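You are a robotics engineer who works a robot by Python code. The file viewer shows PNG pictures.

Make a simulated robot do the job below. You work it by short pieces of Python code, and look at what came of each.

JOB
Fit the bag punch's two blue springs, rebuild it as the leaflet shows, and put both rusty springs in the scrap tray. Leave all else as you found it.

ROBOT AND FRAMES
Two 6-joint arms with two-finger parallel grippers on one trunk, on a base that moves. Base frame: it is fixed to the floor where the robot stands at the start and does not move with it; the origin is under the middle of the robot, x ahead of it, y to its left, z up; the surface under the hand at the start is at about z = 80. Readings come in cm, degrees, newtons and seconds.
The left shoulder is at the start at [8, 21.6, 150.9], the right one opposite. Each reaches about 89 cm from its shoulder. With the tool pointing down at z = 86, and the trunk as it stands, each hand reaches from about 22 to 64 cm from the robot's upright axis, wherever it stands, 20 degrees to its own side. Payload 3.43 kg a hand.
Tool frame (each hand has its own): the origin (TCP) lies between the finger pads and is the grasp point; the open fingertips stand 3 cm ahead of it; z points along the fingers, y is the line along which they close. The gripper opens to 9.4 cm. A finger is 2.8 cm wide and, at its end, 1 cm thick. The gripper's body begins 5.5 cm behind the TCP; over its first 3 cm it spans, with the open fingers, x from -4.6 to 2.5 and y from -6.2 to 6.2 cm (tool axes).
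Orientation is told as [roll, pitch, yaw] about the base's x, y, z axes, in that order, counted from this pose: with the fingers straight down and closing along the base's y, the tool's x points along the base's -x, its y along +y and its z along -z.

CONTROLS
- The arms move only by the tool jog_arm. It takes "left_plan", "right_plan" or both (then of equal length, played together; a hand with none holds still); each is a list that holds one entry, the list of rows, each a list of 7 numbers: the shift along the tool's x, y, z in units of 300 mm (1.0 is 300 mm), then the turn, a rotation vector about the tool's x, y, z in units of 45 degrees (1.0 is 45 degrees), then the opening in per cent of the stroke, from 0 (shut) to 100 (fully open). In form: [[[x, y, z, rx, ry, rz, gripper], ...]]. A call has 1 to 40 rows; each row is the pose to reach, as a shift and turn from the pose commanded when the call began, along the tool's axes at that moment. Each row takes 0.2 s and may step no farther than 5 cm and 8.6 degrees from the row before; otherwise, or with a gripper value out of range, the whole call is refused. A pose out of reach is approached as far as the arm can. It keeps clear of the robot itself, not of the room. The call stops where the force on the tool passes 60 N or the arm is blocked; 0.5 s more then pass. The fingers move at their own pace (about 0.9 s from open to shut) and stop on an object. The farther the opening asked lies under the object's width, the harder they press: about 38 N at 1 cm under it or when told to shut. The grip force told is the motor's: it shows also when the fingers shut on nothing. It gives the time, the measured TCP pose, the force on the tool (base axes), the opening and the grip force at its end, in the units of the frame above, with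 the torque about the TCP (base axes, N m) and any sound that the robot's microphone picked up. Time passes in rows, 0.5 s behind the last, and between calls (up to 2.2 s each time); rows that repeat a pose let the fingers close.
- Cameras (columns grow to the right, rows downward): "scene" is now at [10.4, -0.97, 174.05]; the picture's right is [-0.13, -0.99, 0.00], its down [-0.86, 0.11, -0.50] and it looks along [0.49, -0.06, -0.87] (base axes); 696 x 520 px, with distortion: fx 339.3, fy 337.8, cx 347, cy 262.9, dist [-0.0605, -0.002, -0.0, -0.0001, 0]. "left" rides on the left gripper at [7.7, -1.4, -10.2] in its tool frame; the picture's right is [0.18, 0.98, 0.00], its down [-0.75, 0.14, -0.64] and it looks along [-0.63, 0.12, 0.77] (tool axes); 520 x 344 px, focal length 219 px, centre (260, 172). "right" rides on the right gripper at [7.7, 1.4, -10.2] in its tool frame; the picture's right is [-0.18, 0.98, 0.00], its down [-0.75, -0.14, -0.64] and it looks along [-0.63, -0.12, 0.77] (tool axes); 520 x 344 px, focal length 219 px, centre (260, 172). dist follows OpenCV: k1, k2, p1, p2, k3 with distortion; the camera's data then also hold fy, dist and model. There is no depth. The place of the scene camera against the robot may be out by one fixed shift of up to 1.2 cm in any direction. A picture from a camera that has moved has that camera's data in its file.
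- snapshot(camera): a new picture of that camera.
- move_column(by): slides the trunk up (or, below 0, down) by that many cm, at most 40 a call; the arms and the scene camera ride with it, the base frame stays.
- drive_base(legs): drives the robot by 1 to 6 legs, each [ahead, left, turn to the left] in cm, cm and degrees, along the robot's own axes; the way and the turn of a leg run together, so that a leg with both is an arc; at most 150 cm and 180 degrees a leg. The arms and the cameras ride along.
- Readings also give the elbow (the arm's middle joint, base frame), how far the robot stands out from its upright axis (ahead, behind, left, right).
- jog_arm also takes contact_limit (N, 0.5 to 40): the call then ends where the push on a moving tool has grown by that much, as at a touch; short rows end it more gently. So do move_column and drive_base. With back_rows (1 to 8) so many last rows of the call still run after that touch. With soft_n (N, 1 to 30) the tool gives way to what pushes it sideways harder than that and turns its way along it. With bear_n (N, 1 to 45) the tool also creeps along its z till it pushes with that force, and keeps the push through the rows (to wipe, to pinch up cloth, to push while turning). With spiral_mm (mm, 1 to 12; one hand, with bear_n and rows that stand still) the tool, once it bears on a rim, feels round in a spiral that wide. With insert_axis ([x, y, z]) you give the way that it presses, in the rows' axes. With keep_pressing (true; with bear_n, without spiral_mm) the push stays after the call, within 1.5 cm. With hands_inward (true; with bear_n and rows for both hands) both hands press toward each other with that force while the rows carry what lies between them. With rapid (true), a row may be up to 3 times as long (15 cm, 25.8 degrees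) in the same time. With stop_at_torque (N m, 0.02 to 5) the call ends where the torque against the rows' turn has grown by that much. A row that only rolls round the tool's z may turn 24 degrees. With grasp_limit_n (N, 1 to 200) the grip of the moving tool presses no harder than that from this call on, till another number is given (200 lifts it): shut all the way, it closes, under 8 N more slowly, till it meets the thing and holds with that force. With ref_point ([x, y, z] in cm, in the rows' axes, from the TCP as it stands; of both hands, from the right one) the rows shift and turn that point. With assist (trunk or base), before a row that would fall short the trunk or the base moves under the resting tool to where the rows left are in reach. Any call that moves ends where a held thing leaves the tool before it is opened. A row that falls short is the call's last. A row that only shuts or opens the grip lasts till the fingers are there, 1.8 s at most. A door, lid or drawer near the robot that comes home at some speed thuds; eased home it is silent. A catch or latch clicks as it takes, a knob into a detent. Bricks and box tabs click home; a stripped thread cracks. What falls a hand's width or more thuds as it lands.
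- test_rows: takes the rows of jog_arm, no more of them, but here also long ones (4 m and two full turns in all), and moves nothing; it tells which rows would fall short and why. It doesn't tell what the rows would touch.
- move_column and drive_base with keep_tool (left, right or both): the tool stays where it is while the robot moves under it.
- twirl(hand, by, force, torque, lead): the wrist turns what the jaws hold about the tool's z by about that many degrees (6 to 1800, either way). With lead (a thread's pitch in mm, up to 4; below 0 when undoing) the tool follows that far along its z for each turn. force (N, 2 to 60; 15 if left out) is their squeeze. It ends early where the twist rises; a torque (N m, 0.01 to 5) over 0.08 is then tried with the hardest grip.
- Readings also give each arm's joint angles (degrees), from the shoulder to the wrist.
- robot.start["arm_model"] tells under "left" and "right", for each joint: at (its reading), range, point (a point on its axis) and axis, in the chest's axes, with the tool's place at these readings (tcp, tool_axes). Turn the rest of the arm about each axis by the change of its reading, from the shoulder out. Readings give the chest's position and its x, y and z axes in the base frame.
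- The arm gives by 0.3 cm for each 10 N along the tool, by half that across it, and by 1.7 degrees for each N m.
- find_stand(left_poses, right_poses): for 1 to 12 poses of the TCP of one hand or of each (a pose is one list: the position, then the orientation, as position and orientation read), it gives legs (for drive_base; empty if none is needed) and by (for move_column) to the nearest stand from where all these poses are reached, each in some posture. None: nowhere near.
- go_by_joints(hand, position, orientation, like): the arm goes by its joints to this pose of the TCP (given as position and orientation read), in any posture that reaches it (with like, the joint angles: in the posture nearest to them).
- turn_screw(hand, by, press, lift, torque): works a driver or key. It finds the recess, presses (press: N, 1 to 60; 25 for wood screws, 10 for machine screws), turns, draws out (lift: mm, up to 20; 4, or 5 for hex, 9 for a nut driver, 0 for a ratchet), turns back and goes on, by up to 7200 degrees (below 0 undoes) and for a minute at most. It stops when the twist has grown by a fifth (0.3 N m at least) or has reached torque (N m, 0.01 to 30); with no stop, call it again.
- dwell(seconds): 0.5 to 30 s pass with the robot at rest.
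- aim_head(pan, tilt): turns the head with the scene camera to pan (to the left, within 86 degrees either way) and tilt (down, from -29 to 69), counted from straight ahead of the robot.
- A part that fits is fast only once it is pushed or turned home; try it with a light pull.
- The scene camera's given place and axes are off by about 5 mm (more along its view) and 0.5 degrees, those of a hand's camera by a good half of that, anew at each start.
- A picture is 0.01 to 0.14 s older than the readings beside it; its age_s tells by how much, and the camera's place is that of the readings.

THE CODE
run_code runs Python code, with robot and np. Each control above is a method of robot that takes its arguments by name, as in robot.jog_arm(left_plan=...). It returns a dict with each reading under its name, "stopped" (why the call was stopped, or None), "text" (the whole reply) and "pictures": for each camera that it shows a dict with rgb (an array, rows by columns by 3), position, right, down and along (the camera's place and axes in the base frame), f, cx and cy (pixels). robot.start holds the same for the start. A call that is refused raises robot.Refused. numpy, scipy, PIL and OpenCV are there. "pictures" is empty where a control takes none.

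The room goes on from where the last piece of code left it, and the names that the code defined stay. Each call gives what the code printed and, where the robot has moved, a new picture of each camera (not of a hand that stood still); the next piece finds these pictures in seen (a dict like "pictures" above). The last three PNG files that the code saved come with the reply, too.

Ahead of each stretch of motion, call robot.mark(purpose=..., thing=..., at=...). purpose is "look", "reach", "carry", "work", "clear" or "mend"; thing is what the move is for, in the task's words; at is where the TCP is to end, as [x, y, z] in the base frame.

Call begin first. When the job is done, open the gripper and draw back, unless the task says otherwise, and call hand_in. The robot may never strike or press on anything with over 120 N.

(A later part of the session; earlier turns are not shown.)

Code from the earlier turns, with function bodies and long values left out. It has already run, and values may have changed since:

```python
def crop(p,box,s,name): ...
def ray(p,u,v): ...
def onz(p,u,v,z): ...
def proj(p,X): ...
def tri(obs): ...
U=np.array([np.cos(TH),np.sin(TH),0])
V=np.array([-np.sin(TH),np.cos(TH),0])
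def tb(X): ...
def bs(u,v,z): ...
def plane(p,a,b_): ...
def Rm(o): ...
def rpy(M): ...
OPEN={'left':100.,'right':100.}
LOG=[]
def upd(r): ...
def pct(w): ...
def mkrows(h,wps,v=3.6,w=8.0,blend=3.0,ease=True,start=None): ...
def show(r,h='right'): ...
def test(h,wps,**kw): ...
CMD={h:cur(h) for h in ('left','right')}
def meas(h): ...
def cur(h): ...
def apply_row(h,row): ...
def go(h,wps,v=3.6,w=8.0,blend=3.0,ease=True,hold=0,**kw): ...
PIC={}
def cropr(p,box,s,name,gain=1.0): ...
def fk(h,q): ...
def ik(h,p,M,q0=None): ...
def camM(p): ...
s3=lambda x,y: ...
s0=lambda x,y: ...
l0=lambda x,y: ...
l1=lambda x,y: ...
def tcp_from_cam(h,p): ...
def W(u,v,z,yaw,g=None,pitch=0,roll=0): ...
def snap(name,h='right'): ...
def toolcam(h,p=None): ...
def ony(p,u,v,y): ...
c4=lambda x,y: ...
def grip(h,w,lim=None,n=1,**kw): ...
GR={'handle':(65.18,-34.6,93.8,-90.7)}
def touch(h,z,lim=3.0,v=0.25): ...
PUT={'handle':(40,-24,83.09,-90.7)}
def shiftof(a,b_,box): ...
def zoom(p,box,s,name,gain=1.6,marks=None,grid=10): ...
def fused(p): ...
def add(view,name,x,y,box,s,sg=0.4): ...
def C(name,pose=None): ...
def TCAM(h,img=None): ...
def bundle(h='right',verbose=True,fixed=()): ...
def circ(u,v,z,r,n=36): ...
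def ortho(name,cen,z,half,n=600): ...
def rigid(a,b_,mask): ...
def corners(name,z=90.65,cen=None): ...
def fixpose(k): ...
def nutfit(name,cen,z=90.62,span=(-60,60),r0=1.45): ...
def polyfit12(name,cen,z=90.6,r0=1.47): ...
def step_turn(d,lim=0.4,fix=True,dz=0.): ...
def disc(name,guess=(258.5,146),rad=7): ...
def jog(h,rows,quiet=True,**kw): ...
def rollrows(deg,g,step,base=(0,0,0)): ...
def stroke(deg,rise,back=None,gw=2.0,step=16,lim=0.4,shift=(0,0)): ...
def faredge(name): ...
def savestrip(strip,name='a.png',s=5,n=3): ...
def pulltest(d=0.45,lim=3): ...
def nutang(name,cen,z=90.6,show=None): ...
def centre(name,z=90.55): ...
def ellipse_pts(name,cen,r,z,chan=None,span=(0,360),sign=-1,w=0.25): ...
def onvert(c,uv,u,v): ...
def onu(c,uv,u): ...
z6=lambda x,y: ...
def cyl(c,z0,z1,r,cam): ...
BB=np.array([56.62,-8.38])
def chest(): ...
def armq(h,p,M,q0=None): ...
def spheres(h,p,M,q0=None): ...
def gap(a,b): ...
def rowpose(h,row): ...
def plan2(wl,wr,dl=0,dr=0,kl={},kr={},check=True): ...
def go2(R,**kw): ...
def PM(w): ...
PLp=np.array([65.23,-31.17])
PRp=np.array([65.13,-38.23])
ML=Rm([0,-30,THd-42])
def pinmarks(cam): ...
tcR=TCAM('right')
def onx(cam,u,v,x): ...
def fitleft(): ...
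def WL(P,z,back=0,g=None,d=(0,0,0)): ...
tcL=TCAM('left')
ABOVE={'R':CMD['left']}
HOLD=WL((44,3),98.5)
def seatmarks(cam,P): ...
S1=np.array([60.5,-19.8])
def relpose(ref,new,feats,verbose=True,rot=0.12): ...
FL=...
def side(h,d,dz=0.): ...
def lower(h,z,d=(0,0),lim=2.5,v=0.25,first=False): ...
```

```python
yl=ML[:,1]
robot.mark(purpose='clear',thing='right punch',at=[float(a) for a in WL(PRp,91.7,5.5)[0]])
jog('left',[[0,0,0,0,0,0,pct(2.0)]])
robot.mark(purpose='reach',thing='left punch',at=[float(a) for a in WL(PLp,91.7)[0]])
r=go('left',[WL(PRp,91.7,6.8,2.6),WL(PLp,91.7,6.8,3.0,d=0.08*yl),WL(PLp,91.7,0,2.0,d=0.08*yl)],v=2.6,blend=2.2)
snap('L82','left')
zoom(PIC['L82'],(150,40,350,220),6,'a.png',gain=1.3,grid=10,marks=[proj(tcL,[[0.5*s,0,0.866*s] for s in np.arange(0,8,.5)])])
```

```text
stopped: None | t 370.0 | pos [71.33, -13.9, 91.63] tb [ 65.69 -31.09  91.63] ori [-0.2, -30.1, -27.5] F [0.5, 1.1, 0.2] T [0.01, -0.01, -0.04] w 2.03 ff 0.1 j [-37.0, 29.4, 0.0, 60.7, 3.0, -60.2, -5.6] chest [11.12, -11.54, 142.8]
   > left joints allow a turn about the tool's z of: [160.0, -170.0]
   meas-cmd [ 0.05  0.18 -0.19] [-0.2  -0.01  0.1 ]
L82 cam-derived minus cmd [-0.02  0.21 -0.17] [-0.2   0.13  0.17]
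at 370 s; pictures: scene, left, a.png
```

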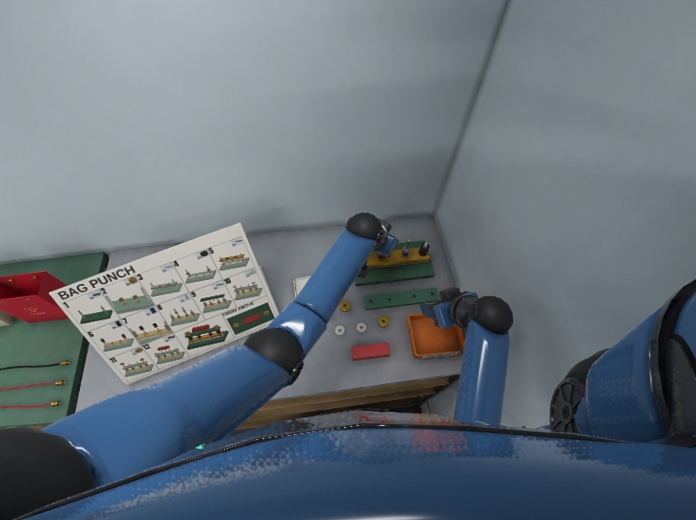

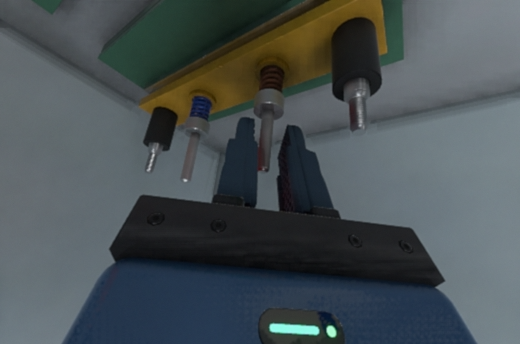

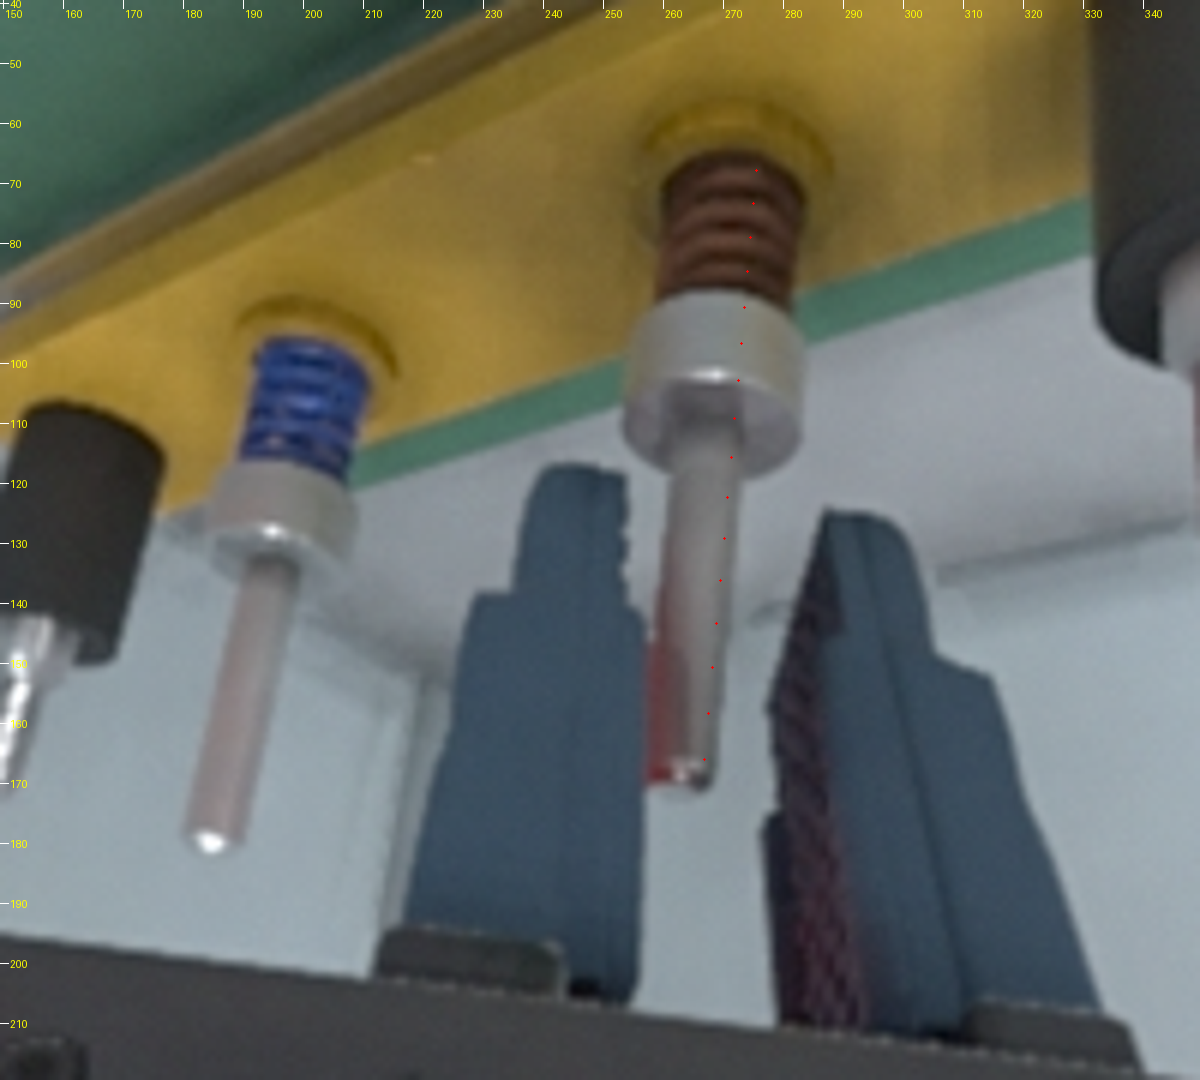

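```python
dv=CMD['left'][1].T@np.array([0,0,0.08])
r=jog('left',[[dv[0]/30,-0.2/30,dv[2]/30,0,0,0,pct(2.0)],[dv[0]/30,-0.24/30,dv[2]/30,0,0,0,pct(1.7)],[dv[0]/30,-0.24/30,dv[2]/30,0,0,0,pct(0.15)]],quiet=False)
GR['punchL']=CMD['left']
snap('L83','left')
zoom(PIC['L83'],(150,40,350,220),6,'a.png',gain=1.3,grid=10,marks=[proj(tcL,[[0.5*s,0,0.866*s] for s in np.arange(0,8,.5)])])
FL2=[(187,178,91.7,7),(196,130,87.7,11),(152,166,90.4,8),(141,104,84.3,8),(100,57,81.5,8),(403,60,81.5,8),(357,125,90.4,10),(357,84,87.9,16),(200,100,84.5,10)]
d=relpose('L82','L83',FL2)
```

```text
stopped: None | t 371.0 | pos [71.19, -14.16, 91.82] tb [ 65.49 -31.31  91.82] ori [-0.2, -29.9, -27.4] F [0.3, 0.3, -0.2] T [-0.05, 0.02, 0.02] w 0.71 ff 37.5 j [-37.4, 29.5, 0.0, 60.7, 2.8, -60.3, -5.1] chest [11.13, -11.55, 142.8]
   > left joints allow a turn about the tool's z of: [160.0, -170.0]
L83 cam-derived minus cmd [ 0.06 -0.1  -0.18] [-0.15  0.13  0.16]
L83 - L82 shift uvz [-0.13 -0.26  0.09] rot [0.02 0.05 0.1 ] | cmd diff [-0.16 -0.18  0.08] | ncc [0.99, 0.94, 0.96, 0.98, 1.0, 1.0, 0.98, 1.0, 0.86] res [[-0.0, 0.0], [-0.3, 0.0], [0.2, 0.0], [-0.1, 0.0], [0.2, -0.0], [-0.0, -0.0], [0.6, -0.0], [-0.5, -0.0], [-0.0, 0.0]]
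at 371 s; pictures: scene, left, a.png
```

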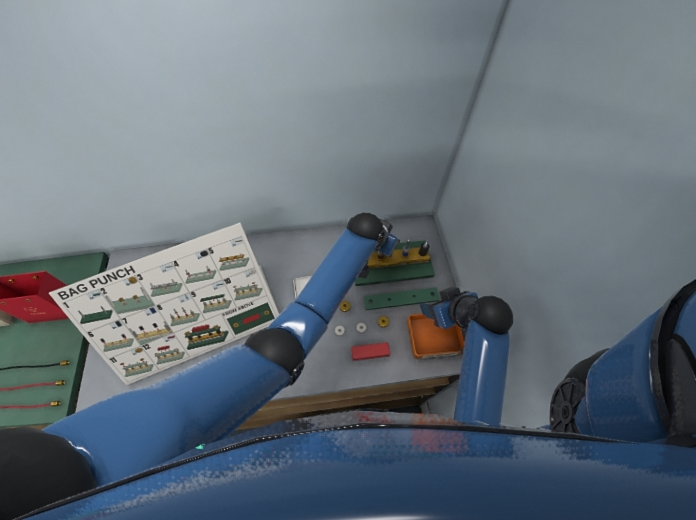

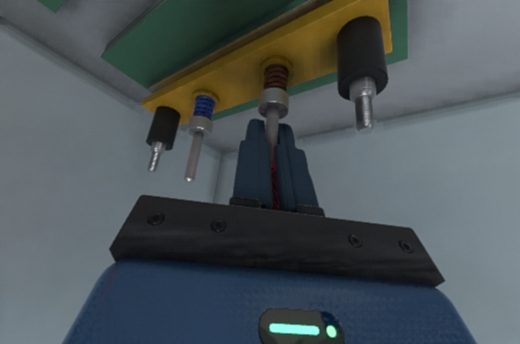

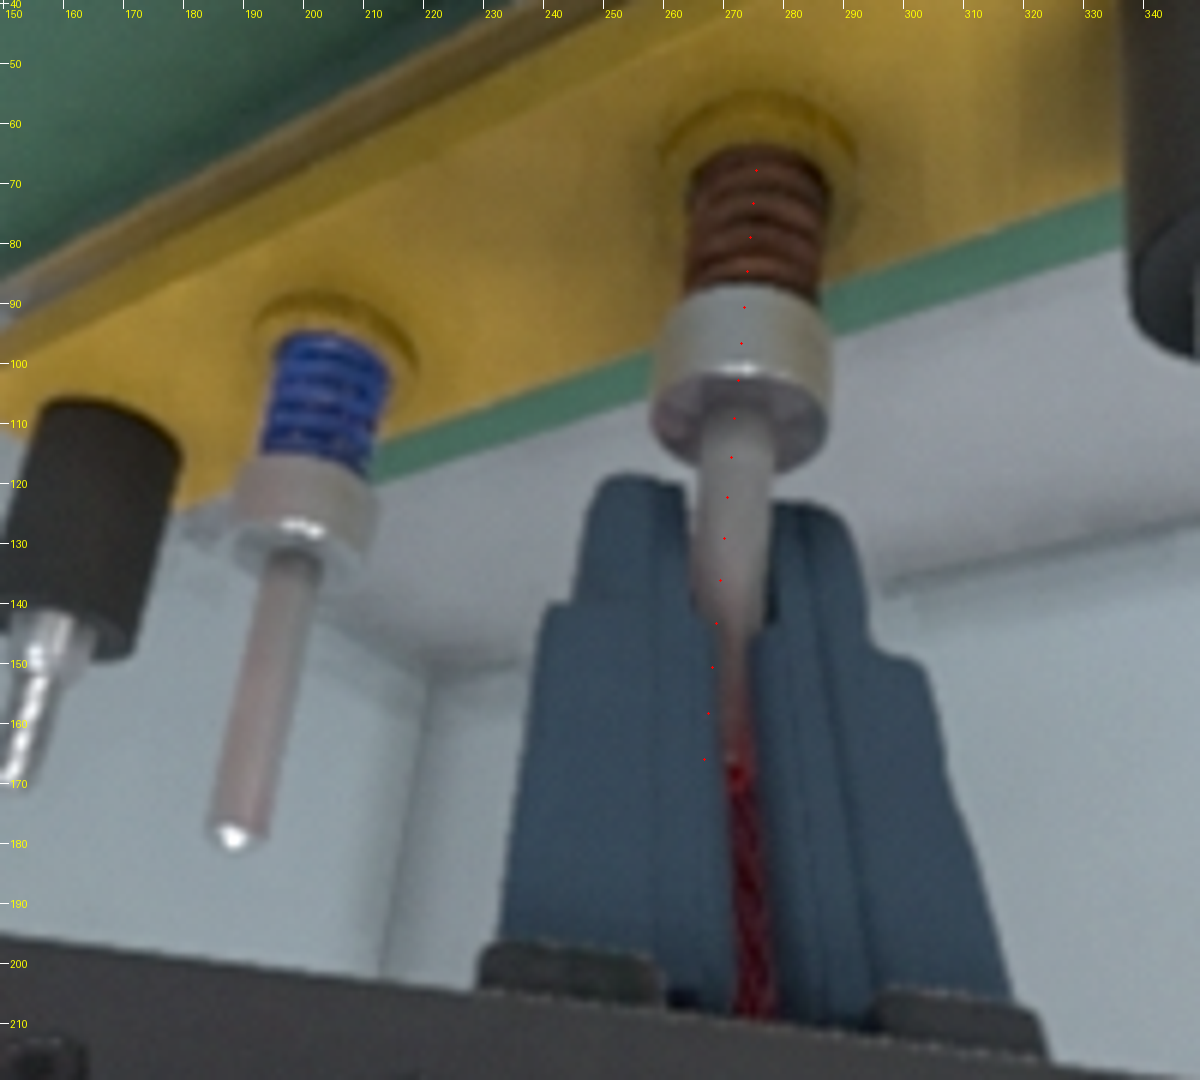

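```python
p0=CMD['left'][0].copy();ABOVE['L']=(p0+[0,0,5.6],CMD['left'][1])
robot.mark(purpose='carry',thing='left punch, up out of its spring',at=[float(a) for a in p0+[0,0,5.0]])
r=go('left',[(p0+[0,0,5.0],None,None)],v=1.0,contact_limit=12,ease=False)
snap('L84','left')
assert r['stopped'] is None
PS=PLp+[0.14,-0.03]
wl=[(p0+[0,0,7.5],None,None),WL((53,-20),99.5),HOLD]
wr=[W(55,-34.5,95,45,4.0,pitch=-14),W(*PS,95,78,3.4),W(*PS,88.3,78,2.8)]
R=plan2(wl,wr,dr=3,kl=dict(blend=8),kr=dict(blend=3,v=3.0))
zoom(PIC['L84'],(190,0,370,180),6,'a.png',gain=1.3,grid=10)
```

```text
stopped: None | t 373.5 | pos [71.11, -14.17, 96.79] tb [ 65.41 -31.3   96.79] ori [-0.1, -30.0, -27.6] F [-0.6, 0.0, -1.3] T [-0.01, 0.04, 0.02] w 0.7 ff 38.0 j [-37.4, 29.0, 0.0, 70.6, 2.6, -69.7, -4.7] chest [11.14, -11.55, 142.8]
   > left joints allow a turn about the tool's z of: [160.0, -170.0]
   meas-cmd [-0.05  0.12 -0.11] [-0.08  0.04  0.05]
L84 cam-derived minus cmd [-0.05  0.06 -0.15] [-0.27  0.21  0.13]
rows {'left': 14, 'right': 16} gap [12.7, 11.9, 11.2, 10.0, 8.9, 8.6, 10.0, 12.7, 15.9, 19.3, 22.2, 24.7, 26.1, 26.8, 26.7, 26.7] wall 2.9 ikerr 0.0 q [  6. -22.   0. 134.  22. -91. -43.] [ -5.  23.   0.  69.   0. -93. -73.]
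at 374 s; pictures: scene, left, a.png
```

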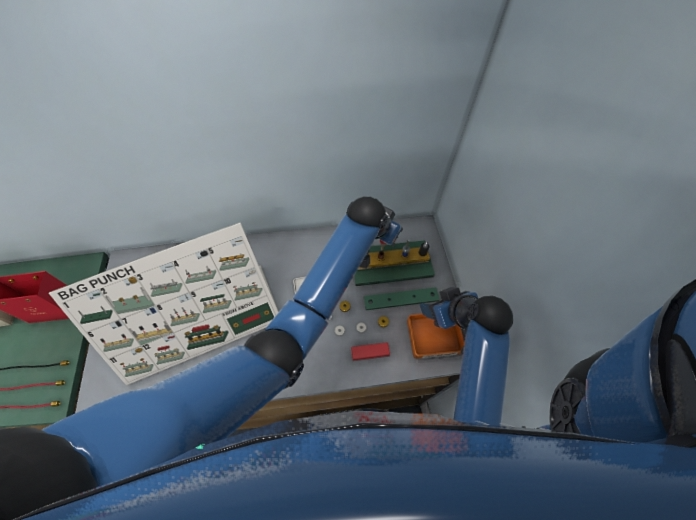

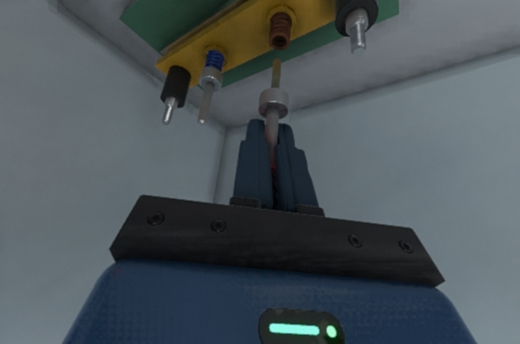

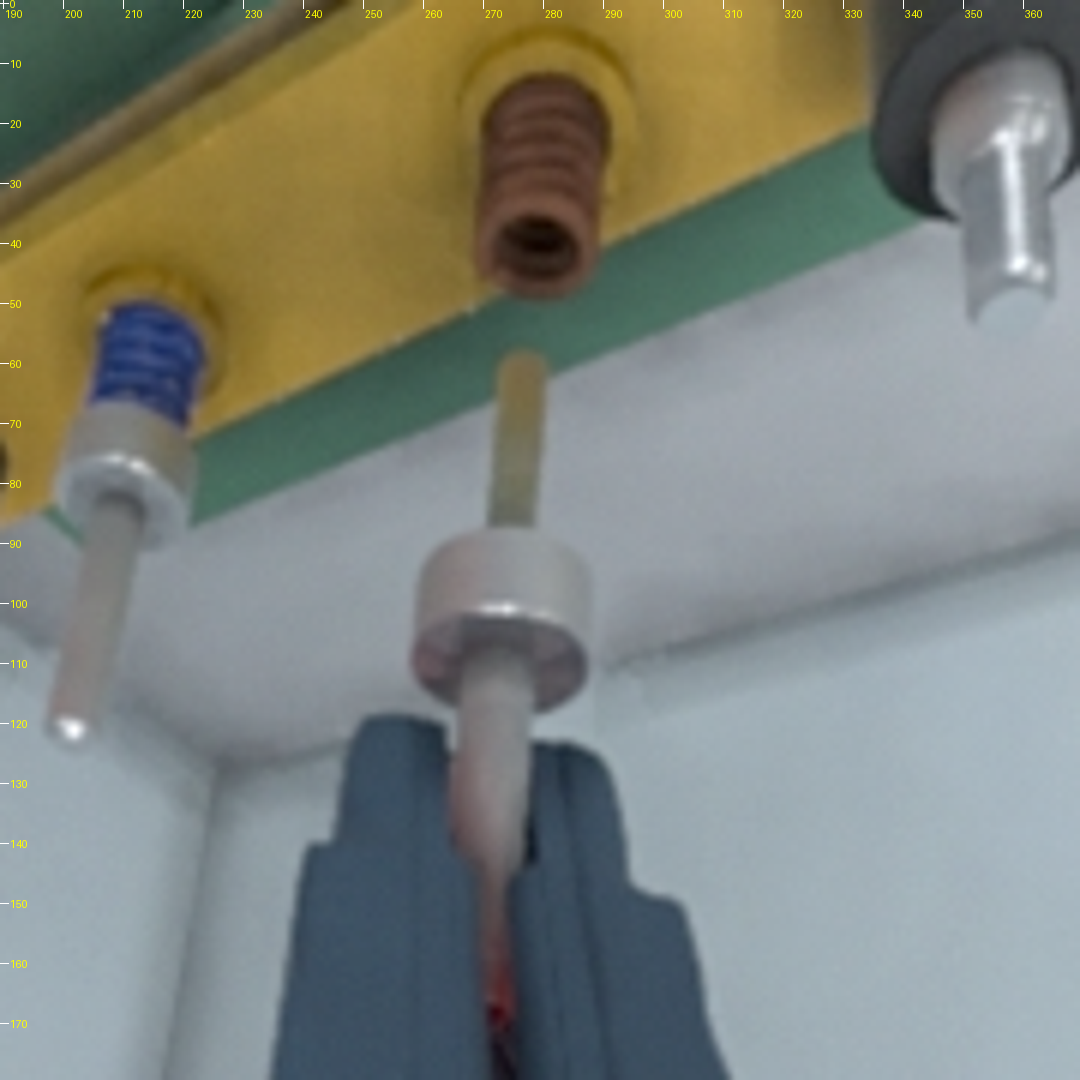

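```python
robot.mark(purpose='reach',thing='left rusty spring (left hand holds the punch aside)',at=[float(a) for a in bs(*PS,88.3)])
r=go2(R)
snap('R85')
zoom(PIC['R85'],(200,85,320,185),10,'a.png',gain=1.7,grid=10,marks=[proj(tcR,[0,0,1.55])])
```

```text
stopped: None | t 377.6 | pos [42.18, 13.7, 98.45] tb [44.26  2.86 98.45] ori [0.2, -30.0, -27.7] F [-0.6, -0.4, -0.5] T [-0.01, 0.04, -0.02] w 0.7 ff 38.4 j [5.7, -22.0, 0.0, 133.8, 21.6, -90.4, -43.4] chest [11.12, -11.53, 142.8]
   > left joints allow a turn about the tool's z of: [120.0, -210.0]
   > right joints allow a turn about the tool's z of: [240.0, -100.0]
   meas-cmd [-0.05 -0.02 -0.17]
stopped: None | t 377.6 | pos [70.98, -14.16, 88.1] tb [ 65.28 -31.25  88.1 ] ori [0.0, 0.2, 92.2] F [-0.7, -0.3, 0.0] T [0.0, -0.01, -0.01] w 2.86 ff 0.0 j [-5.1, 23.2, 0.0, 69.1, -0.2, -92.4, -72.8] chest [11.12, -11.53, 142.8]
   > left joints allow a turn about the tool's z of: [120.0, -210.0]
   > right joints allow a turn about the tool's z of: [240.0, -100.0]
   meas-cmd [-0.07 -0.07 -0.2 ]
R85 cam-derived minus cmd [-0.14  0.02 -0.24] [-0.21 -0.01 -0.18]
at 378 s; pictures: scene, right, left, a.png
```

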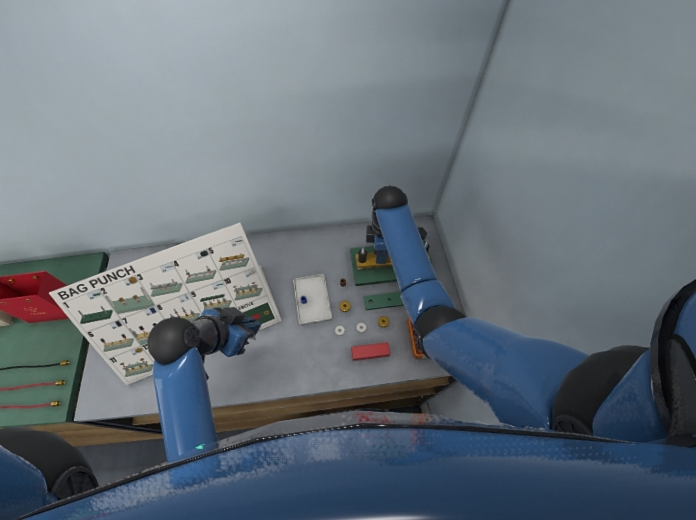

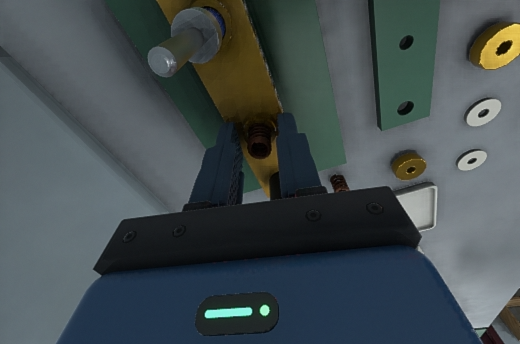

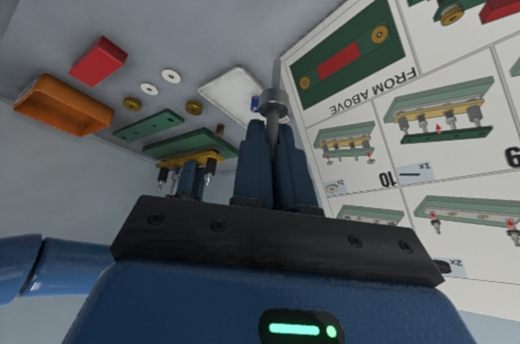

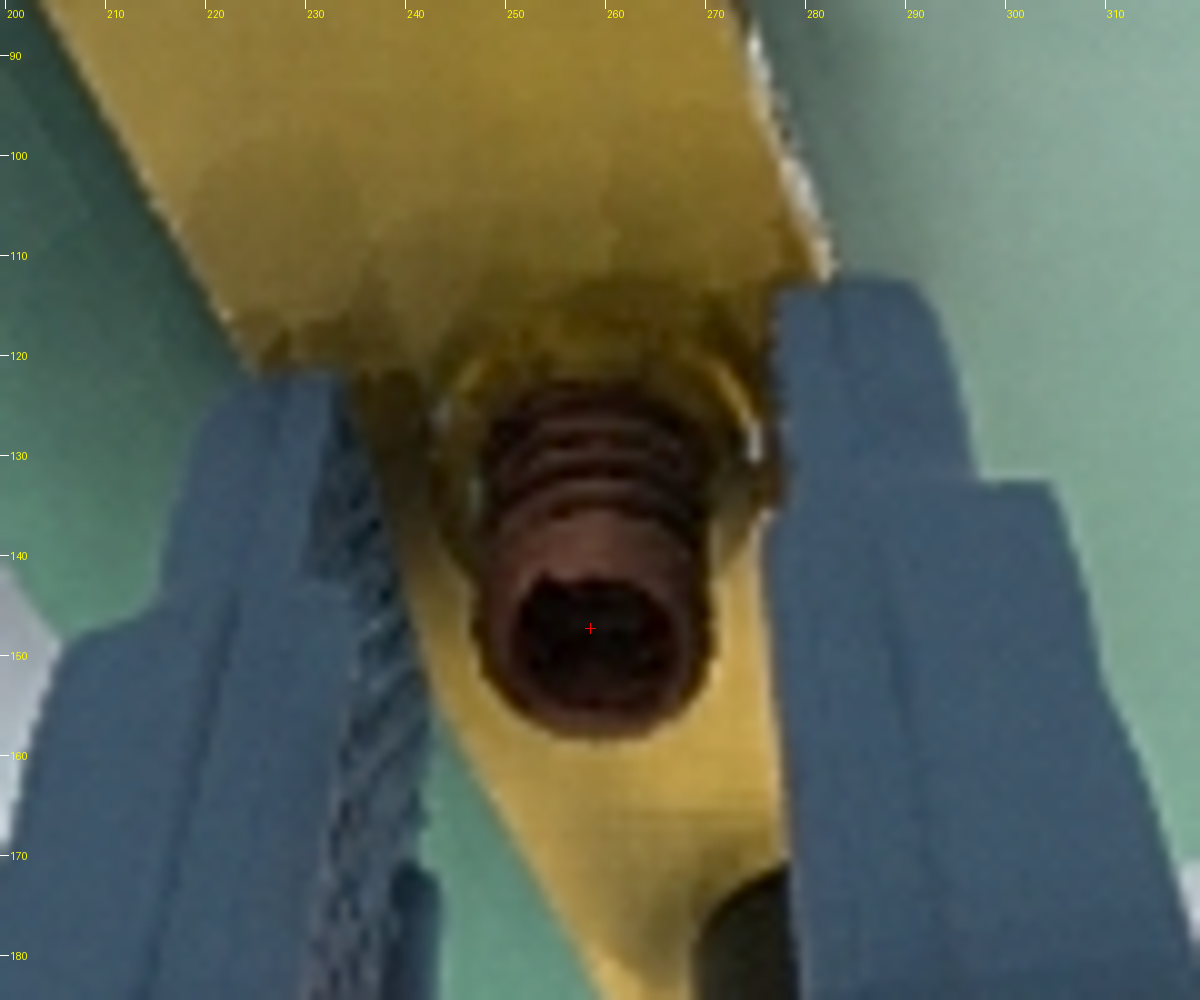

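```python
r=jog('right',[[0,0,0,0,0,0,pct(1.1)]],quiet=False)
GR['springL']=CMD['right'];snap('R86')
zoom(PIC['R72'],(200,85,320,185),10,'a.png',gain=1.7,grid=10,marks=[proj(tcR,[0,0,1.5])])
zoom(PIC['R86'],(230,105,290,170),16,'b.png',gain=1.8,grid=5,marks=[proj(tcR,[0,0,1.6])])
zoom(PIC['R74'],(135,10,205,80),12,'c.png',gain=1.5,grid=5)
```

```text
stopped: None | t 378.2 | pos [70.99, -14.16, 88.07] tb [ 65.29 -31.26  88.07] ori [0.0, 0.2, 92.2] F [0.1, 0.1, 1.4] T [0.04, -0.01, -0.01] w 1.56 ff 15.3 j [-5.1, 23.2, 0.0, 69.1, -0.2, -92.3, -72.8] chest [11.13, -11.53, 142.8]
   > right joints allow a turn about the tool's z of: [240.0, -100.0]
R86 cam-derived minus cmd [-0.13  0.02 -0.27] [-0.22 -0.04 -0.19]
at 378 s; pictures: scene, right, a.png, b.png, c.png
```

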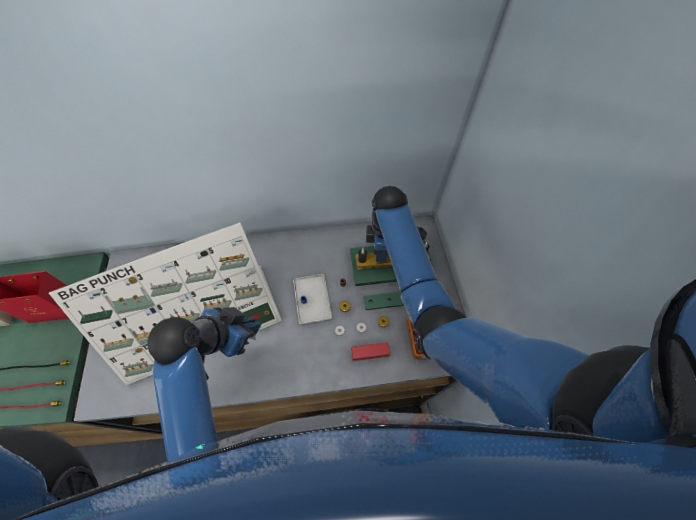

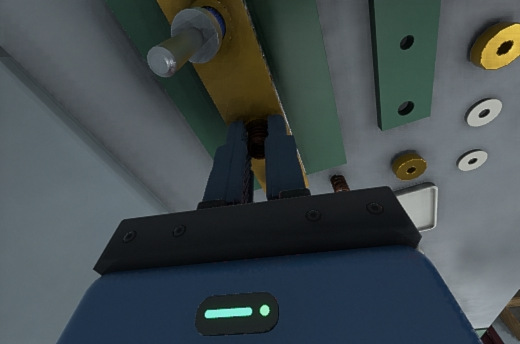

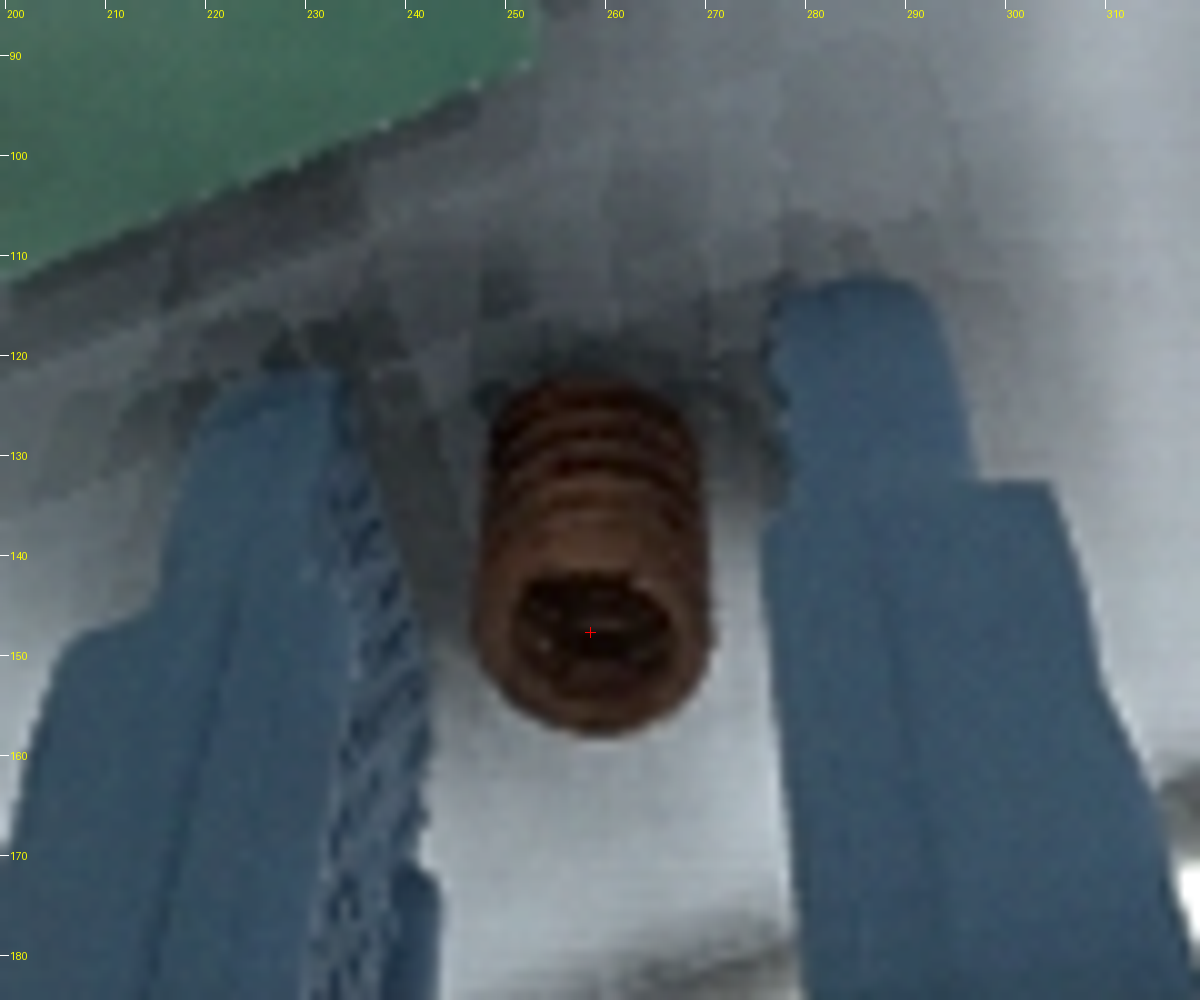

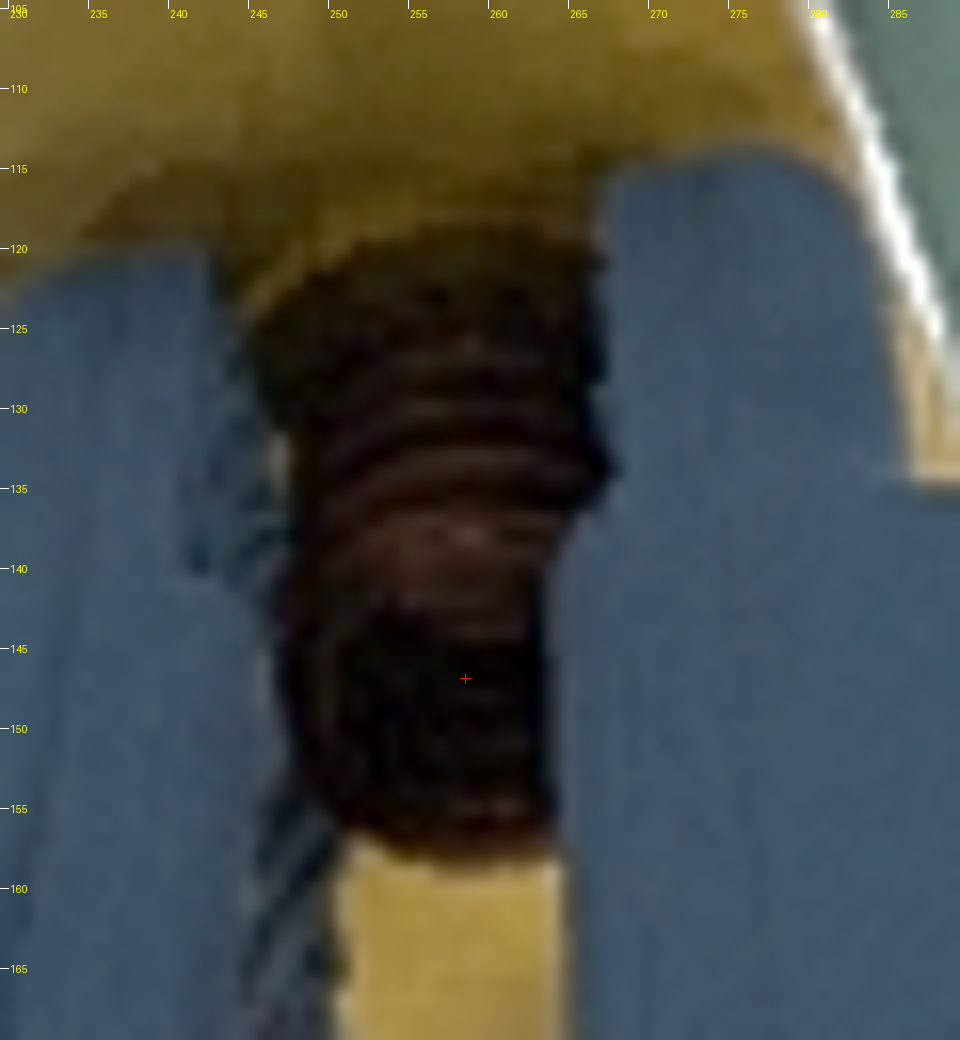

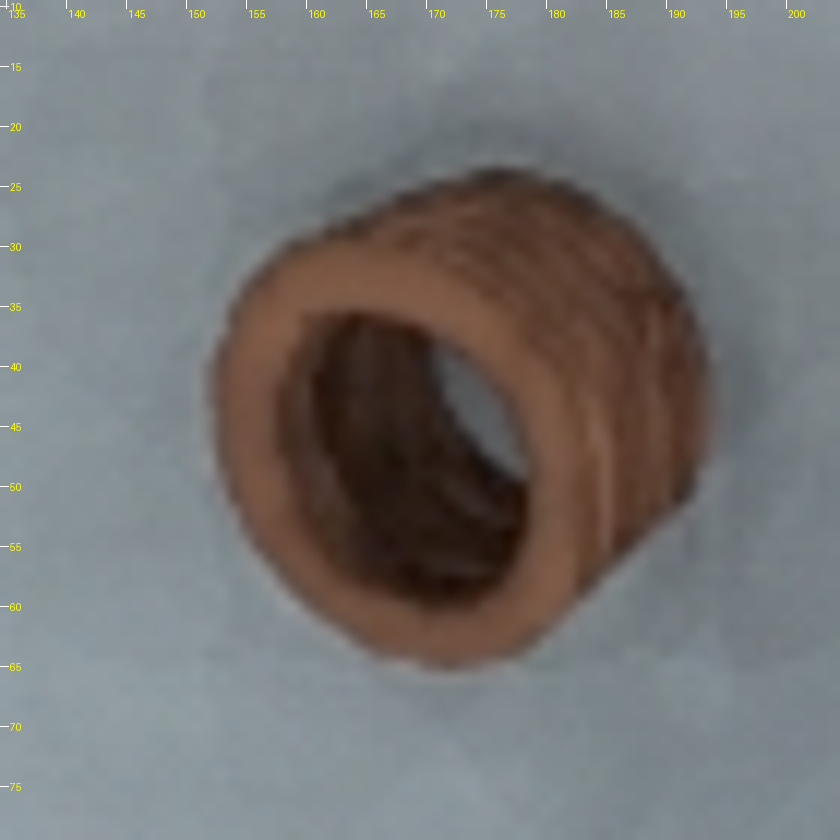

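```python
S2=S1+2.0*np.array([0.208,0.978]);g=tb(GR['springL'][0])
robot.mark(purpose='carry',thing='left rusty spring, out of its seat and aside',at=[float(a) for a in bs(*S2,83.75)])
r=go('right',[W(g[0],g[1],91.5,78),W(60.3,-28.5,91.5,78),W(*S2,90,78),W(*S2,84.25,78)],v=2.8,blend=2.5)
r=lower('right',83.45,lim=2.0)
snap('R87')
zoom(PIC['R87'],(200,70,320,185),9,'a.png',gain=1.4,grid=10)
```

```text
stopped: None | t 380.9 | pos [63.39, -2.13, 84.1] tb [ 60.9  -17.72  84.1 ] ori [0.0, 0.2, 92.2] F [0.2, 0.1, -0.3] T [-0.03, -0.01, -0.02] w 1.56 ff 15.0 j [-21.6, 22.0, 0.0, 63.9, -0.2, -85.9, -56.3] chest [11.13, -11.51, 142.8]
   > right joints allow a turn about the tool's z of: [220.0, -110.0]
   meas-cmd [-0.05  0.11 -0.15] [-0.2  -0.01 -0.1 ]
stopped: stopped in row 4 (right hand): the force on the tool changed | t 382.4 tb [ 60.87 -17.75  83.46] F [-0.2, 0.5, 0.7] T [0.0, 0.04, 0.02] w 1.56 cmd [ 60.92 -17.84  83.5 ] []
R87 cam-derived minus cmd [ 0.    0.   -0.06] [-0.33 -0.01 -0.18]
at 382 s; pictures: scene, right, a.png
```

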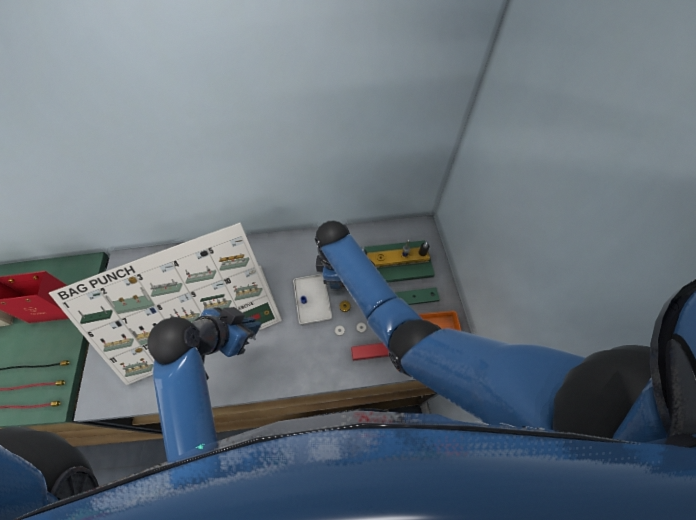

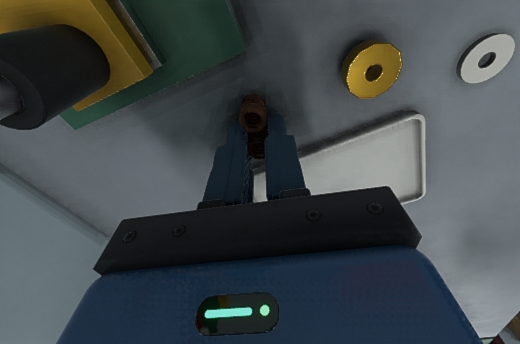

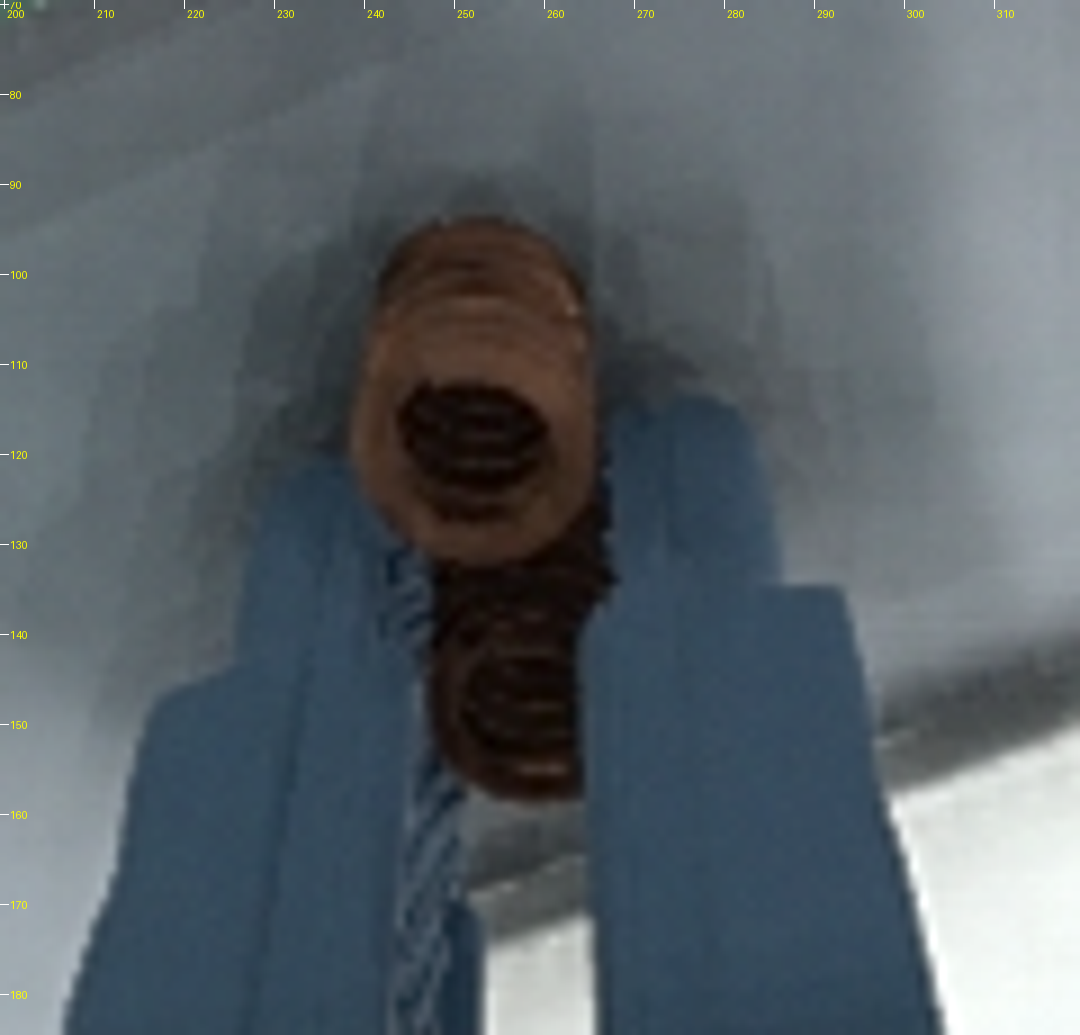

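```python
PUT['rustL']=CMD['right']
robot.mark(purpose='clear',thing='left rusty spring',at=[float(a) for a in bs(*S2,87)])
jog('right',[[0,0,0,0,0,0,pct(2.8)]])
snap('R88')
wr=[W(*S2,87.3,78,3.0),W(*BB,87.3,78,3.0),W(*BB,84.08,78,2.8)]
_=plan2(None,wr,kr=dict(v=2.4,blend=1.3))
robot.mark(purpose='reach',thing='second blue spring',at=[float(a) for a in bs(*BB,84.08)])
r=go('right',wr,v=2.4,blend=1.3)
snap('R89')
zoom(PIC['R89'],(200,85,320,185),10,'a.png',gain=1.2,grid=10,marks=[proj(tcR,[0,0,1.6])])
```

```text
R88 cam-derived minus cmd [ 0.   0.  -0.1] [-0.34 -0.03 -0.18]
rows {'left': 1, 'right': 9} gap [16.2, 16.0, 14.1, 12.0, 10.0, 8.0, 6.7, 6.8, 6.9] wall 17.4 ikerr 0.0 q [  6. -22.   0. 134.  22. -91. -43.] [-34.  23.   0.  62.   0. -85. -44.]
stopped: None | t 385.6 | pos [56.78, 6.03, 84.13] tb [56.51 -8.18 84.13] ori [0.2, 0.0, 92.1] F [-1.3, -0.1, -0.3] T [0.0, -0.04, 0.03] w 2.84 ff 0.0 j [-33.8, 23.2, 0.0, 62.0, 0.2, -85.4, -44.1] chest [11.12, -11.51, 142.8]
   > right joints allow a turn about the tool's z of: [210.0, -120.0]
   meas-cmd [-0.16  0.17  0.05] [-0.01  0.2  -0.2 ]
R89 cam-derived minus cmd [-0.08 -0.04  0.15] [-0.06  0.32 -0.22]
at 386 s; pictures: scene, right, a.png
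```

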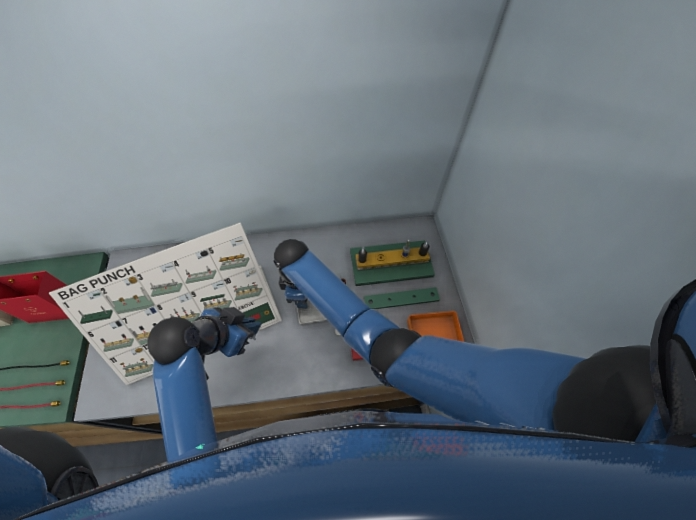

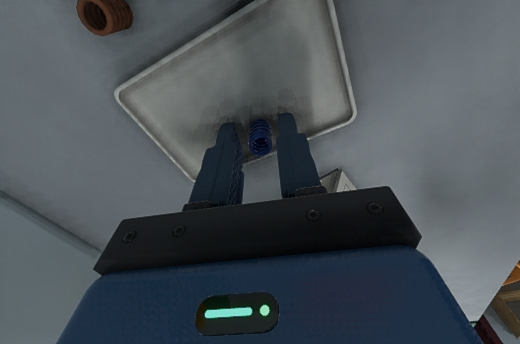

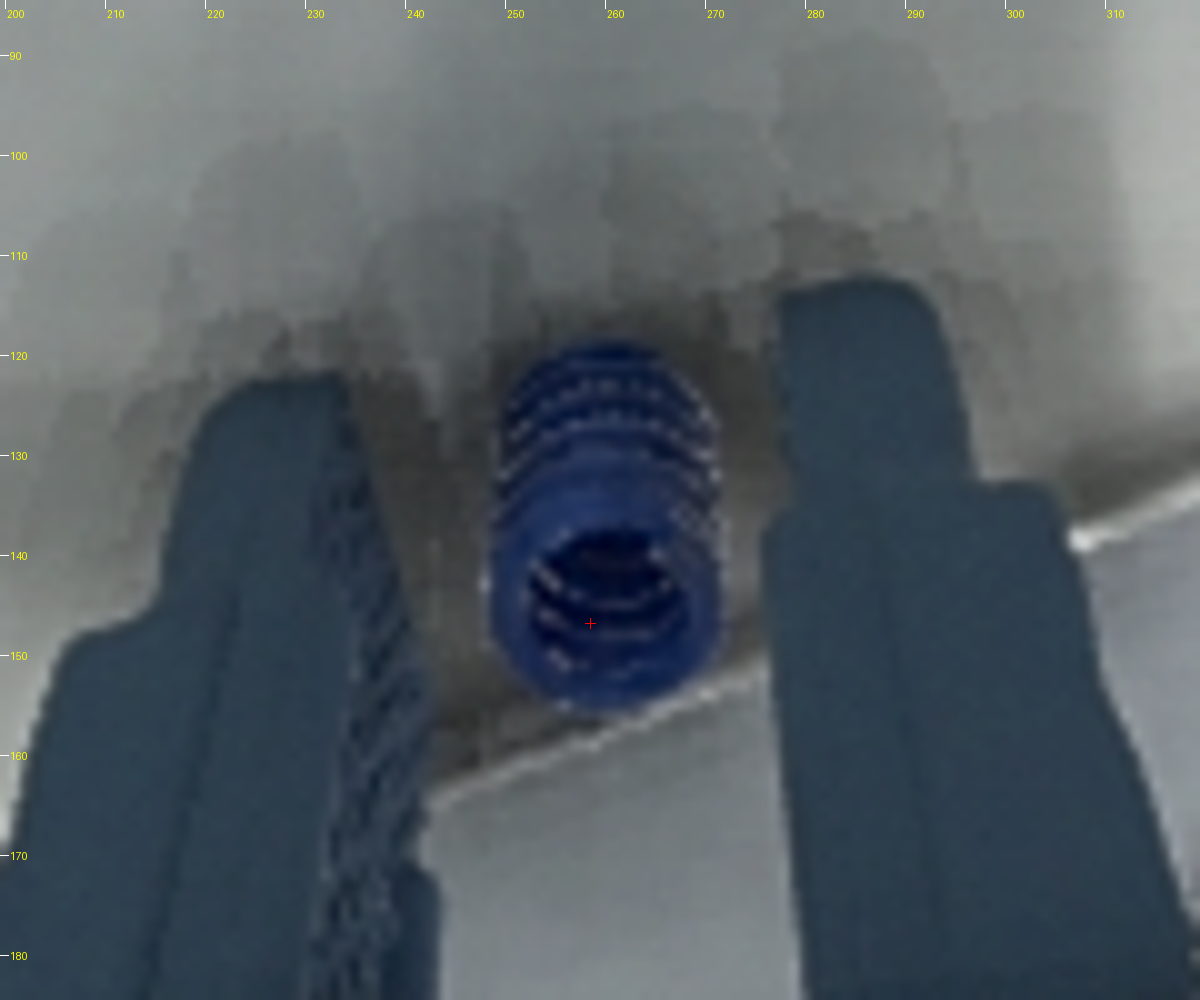

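```python
r=jog('right',[[0.05/30,0.11/30,0.06/30,0,0,0,pct(2.4)],[0.05/30,0.11/30,0.06/30,0,0,0,pct(1.1)]],quiet=False)
snap('R90');assert 1.45<r['right_grip_width']<1.65
g=tb(GR['springL'][0]);a=tb(CMD['right'][0])
robot.mark(purpose='carry',thing='second blue spring, into the left seat',at=[float(x) for x in GR['springL'][0]])
r=go('right',[W(a[0],a[1],88.8,78),W(59.3,-20,91,78),W(60.3,-28.8,91.8,78),W(g[0],g[1],91.8,78),W(g[0],g[1],89.2,78)],v=3.0,blend=2.5)
snap('R91')
FRL=[(162,61,91.8,12),(406,42,80.8,9),(405,108,80.8,9),(383,127,80.8,7),(498,47,81.3,14),(483,113,80.2,9),(472,160,80.2,8),(410,168,81.3,10),(343,162,81.5,7),(435,187,80.6,7)]
d=relpose('R86','R91',FRL)
zoom(PIC['R90'],(230,105,290,170),16,'a.png',gain=1.5,grid=5,marks=[proj(tcR,[0,0,1.6])])
zoom(PIC['R91'],(230,105,290,170),16,'b.png',gain=1.8,grid=5,marks=[proj(tcR,[0,0,1.6])])
```

```text
stopped: None | t 386.3 | pos [56.82, 5.83, 84.04] tb [56.5  -8.39 84.04] ori [0.2, 0.0, 92.1] F [0.1, -0.6, 0.1] T [0.02, -0.04, 0.01] w 1.57 ff 17.1 j [-33.8, 23.1, 0.0, 61.9, 0.3, -85.2, -44.1] chest [11.13, -11.52, 142.8]
   > right joints allow a turn about the tool's z of: [210.0, -120.0]
R90 cam-derived minus cmd [-0.12  0.08  0.01] [-0.02  0.31 -0.26]
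stopped: None | t 389.3 | pos [71.08, -14.13, 89.18] tb [ 65.39 -31.25  89.18] ori [0.2, 0.0, 92.1] F [-0.5, 0.5, -0.8] T [-0.01, -0.04, -0.02] w 1.56 ff 16.7 j [-5.1, 23.4, 0.0, 70.9, 0.1, -94.5, -72.8] chest [11.1, -11.55, 142.8]
   > right joints allow a turn about the tool's z of: [240.0, -100.0]
   meas-cmd [ 0.03 -0.04 -0.02] [-0.01  0.2  -0.2 ]
R91 cam-derived minus cmd [-0.16 -0.08  0.02] [-0.12  0.3  -0.25]
R91 - R86 shift uvz [0.01 0.05 1.15] rot [ 0.21  0.21 -0.02] | cmd diff [-0.   0.   0.9] | ncc [0.95, 1.0, 1.0, 0.99, 0.99, 1.0, 1.0, 0.99, 0.99, 0.99] res [[0.0, -0.0], [-0.0, 0.0], [-0.3, 0.0], [0.0, 0.0], [-0.0, 0.0], [0.0, 0.0], [0.3, 0.0], [0.0, 0.0], [0.0, 0.0], [0.0, 0.0]]
at 389 s; pictures: scene, right, a.png, b.png
```

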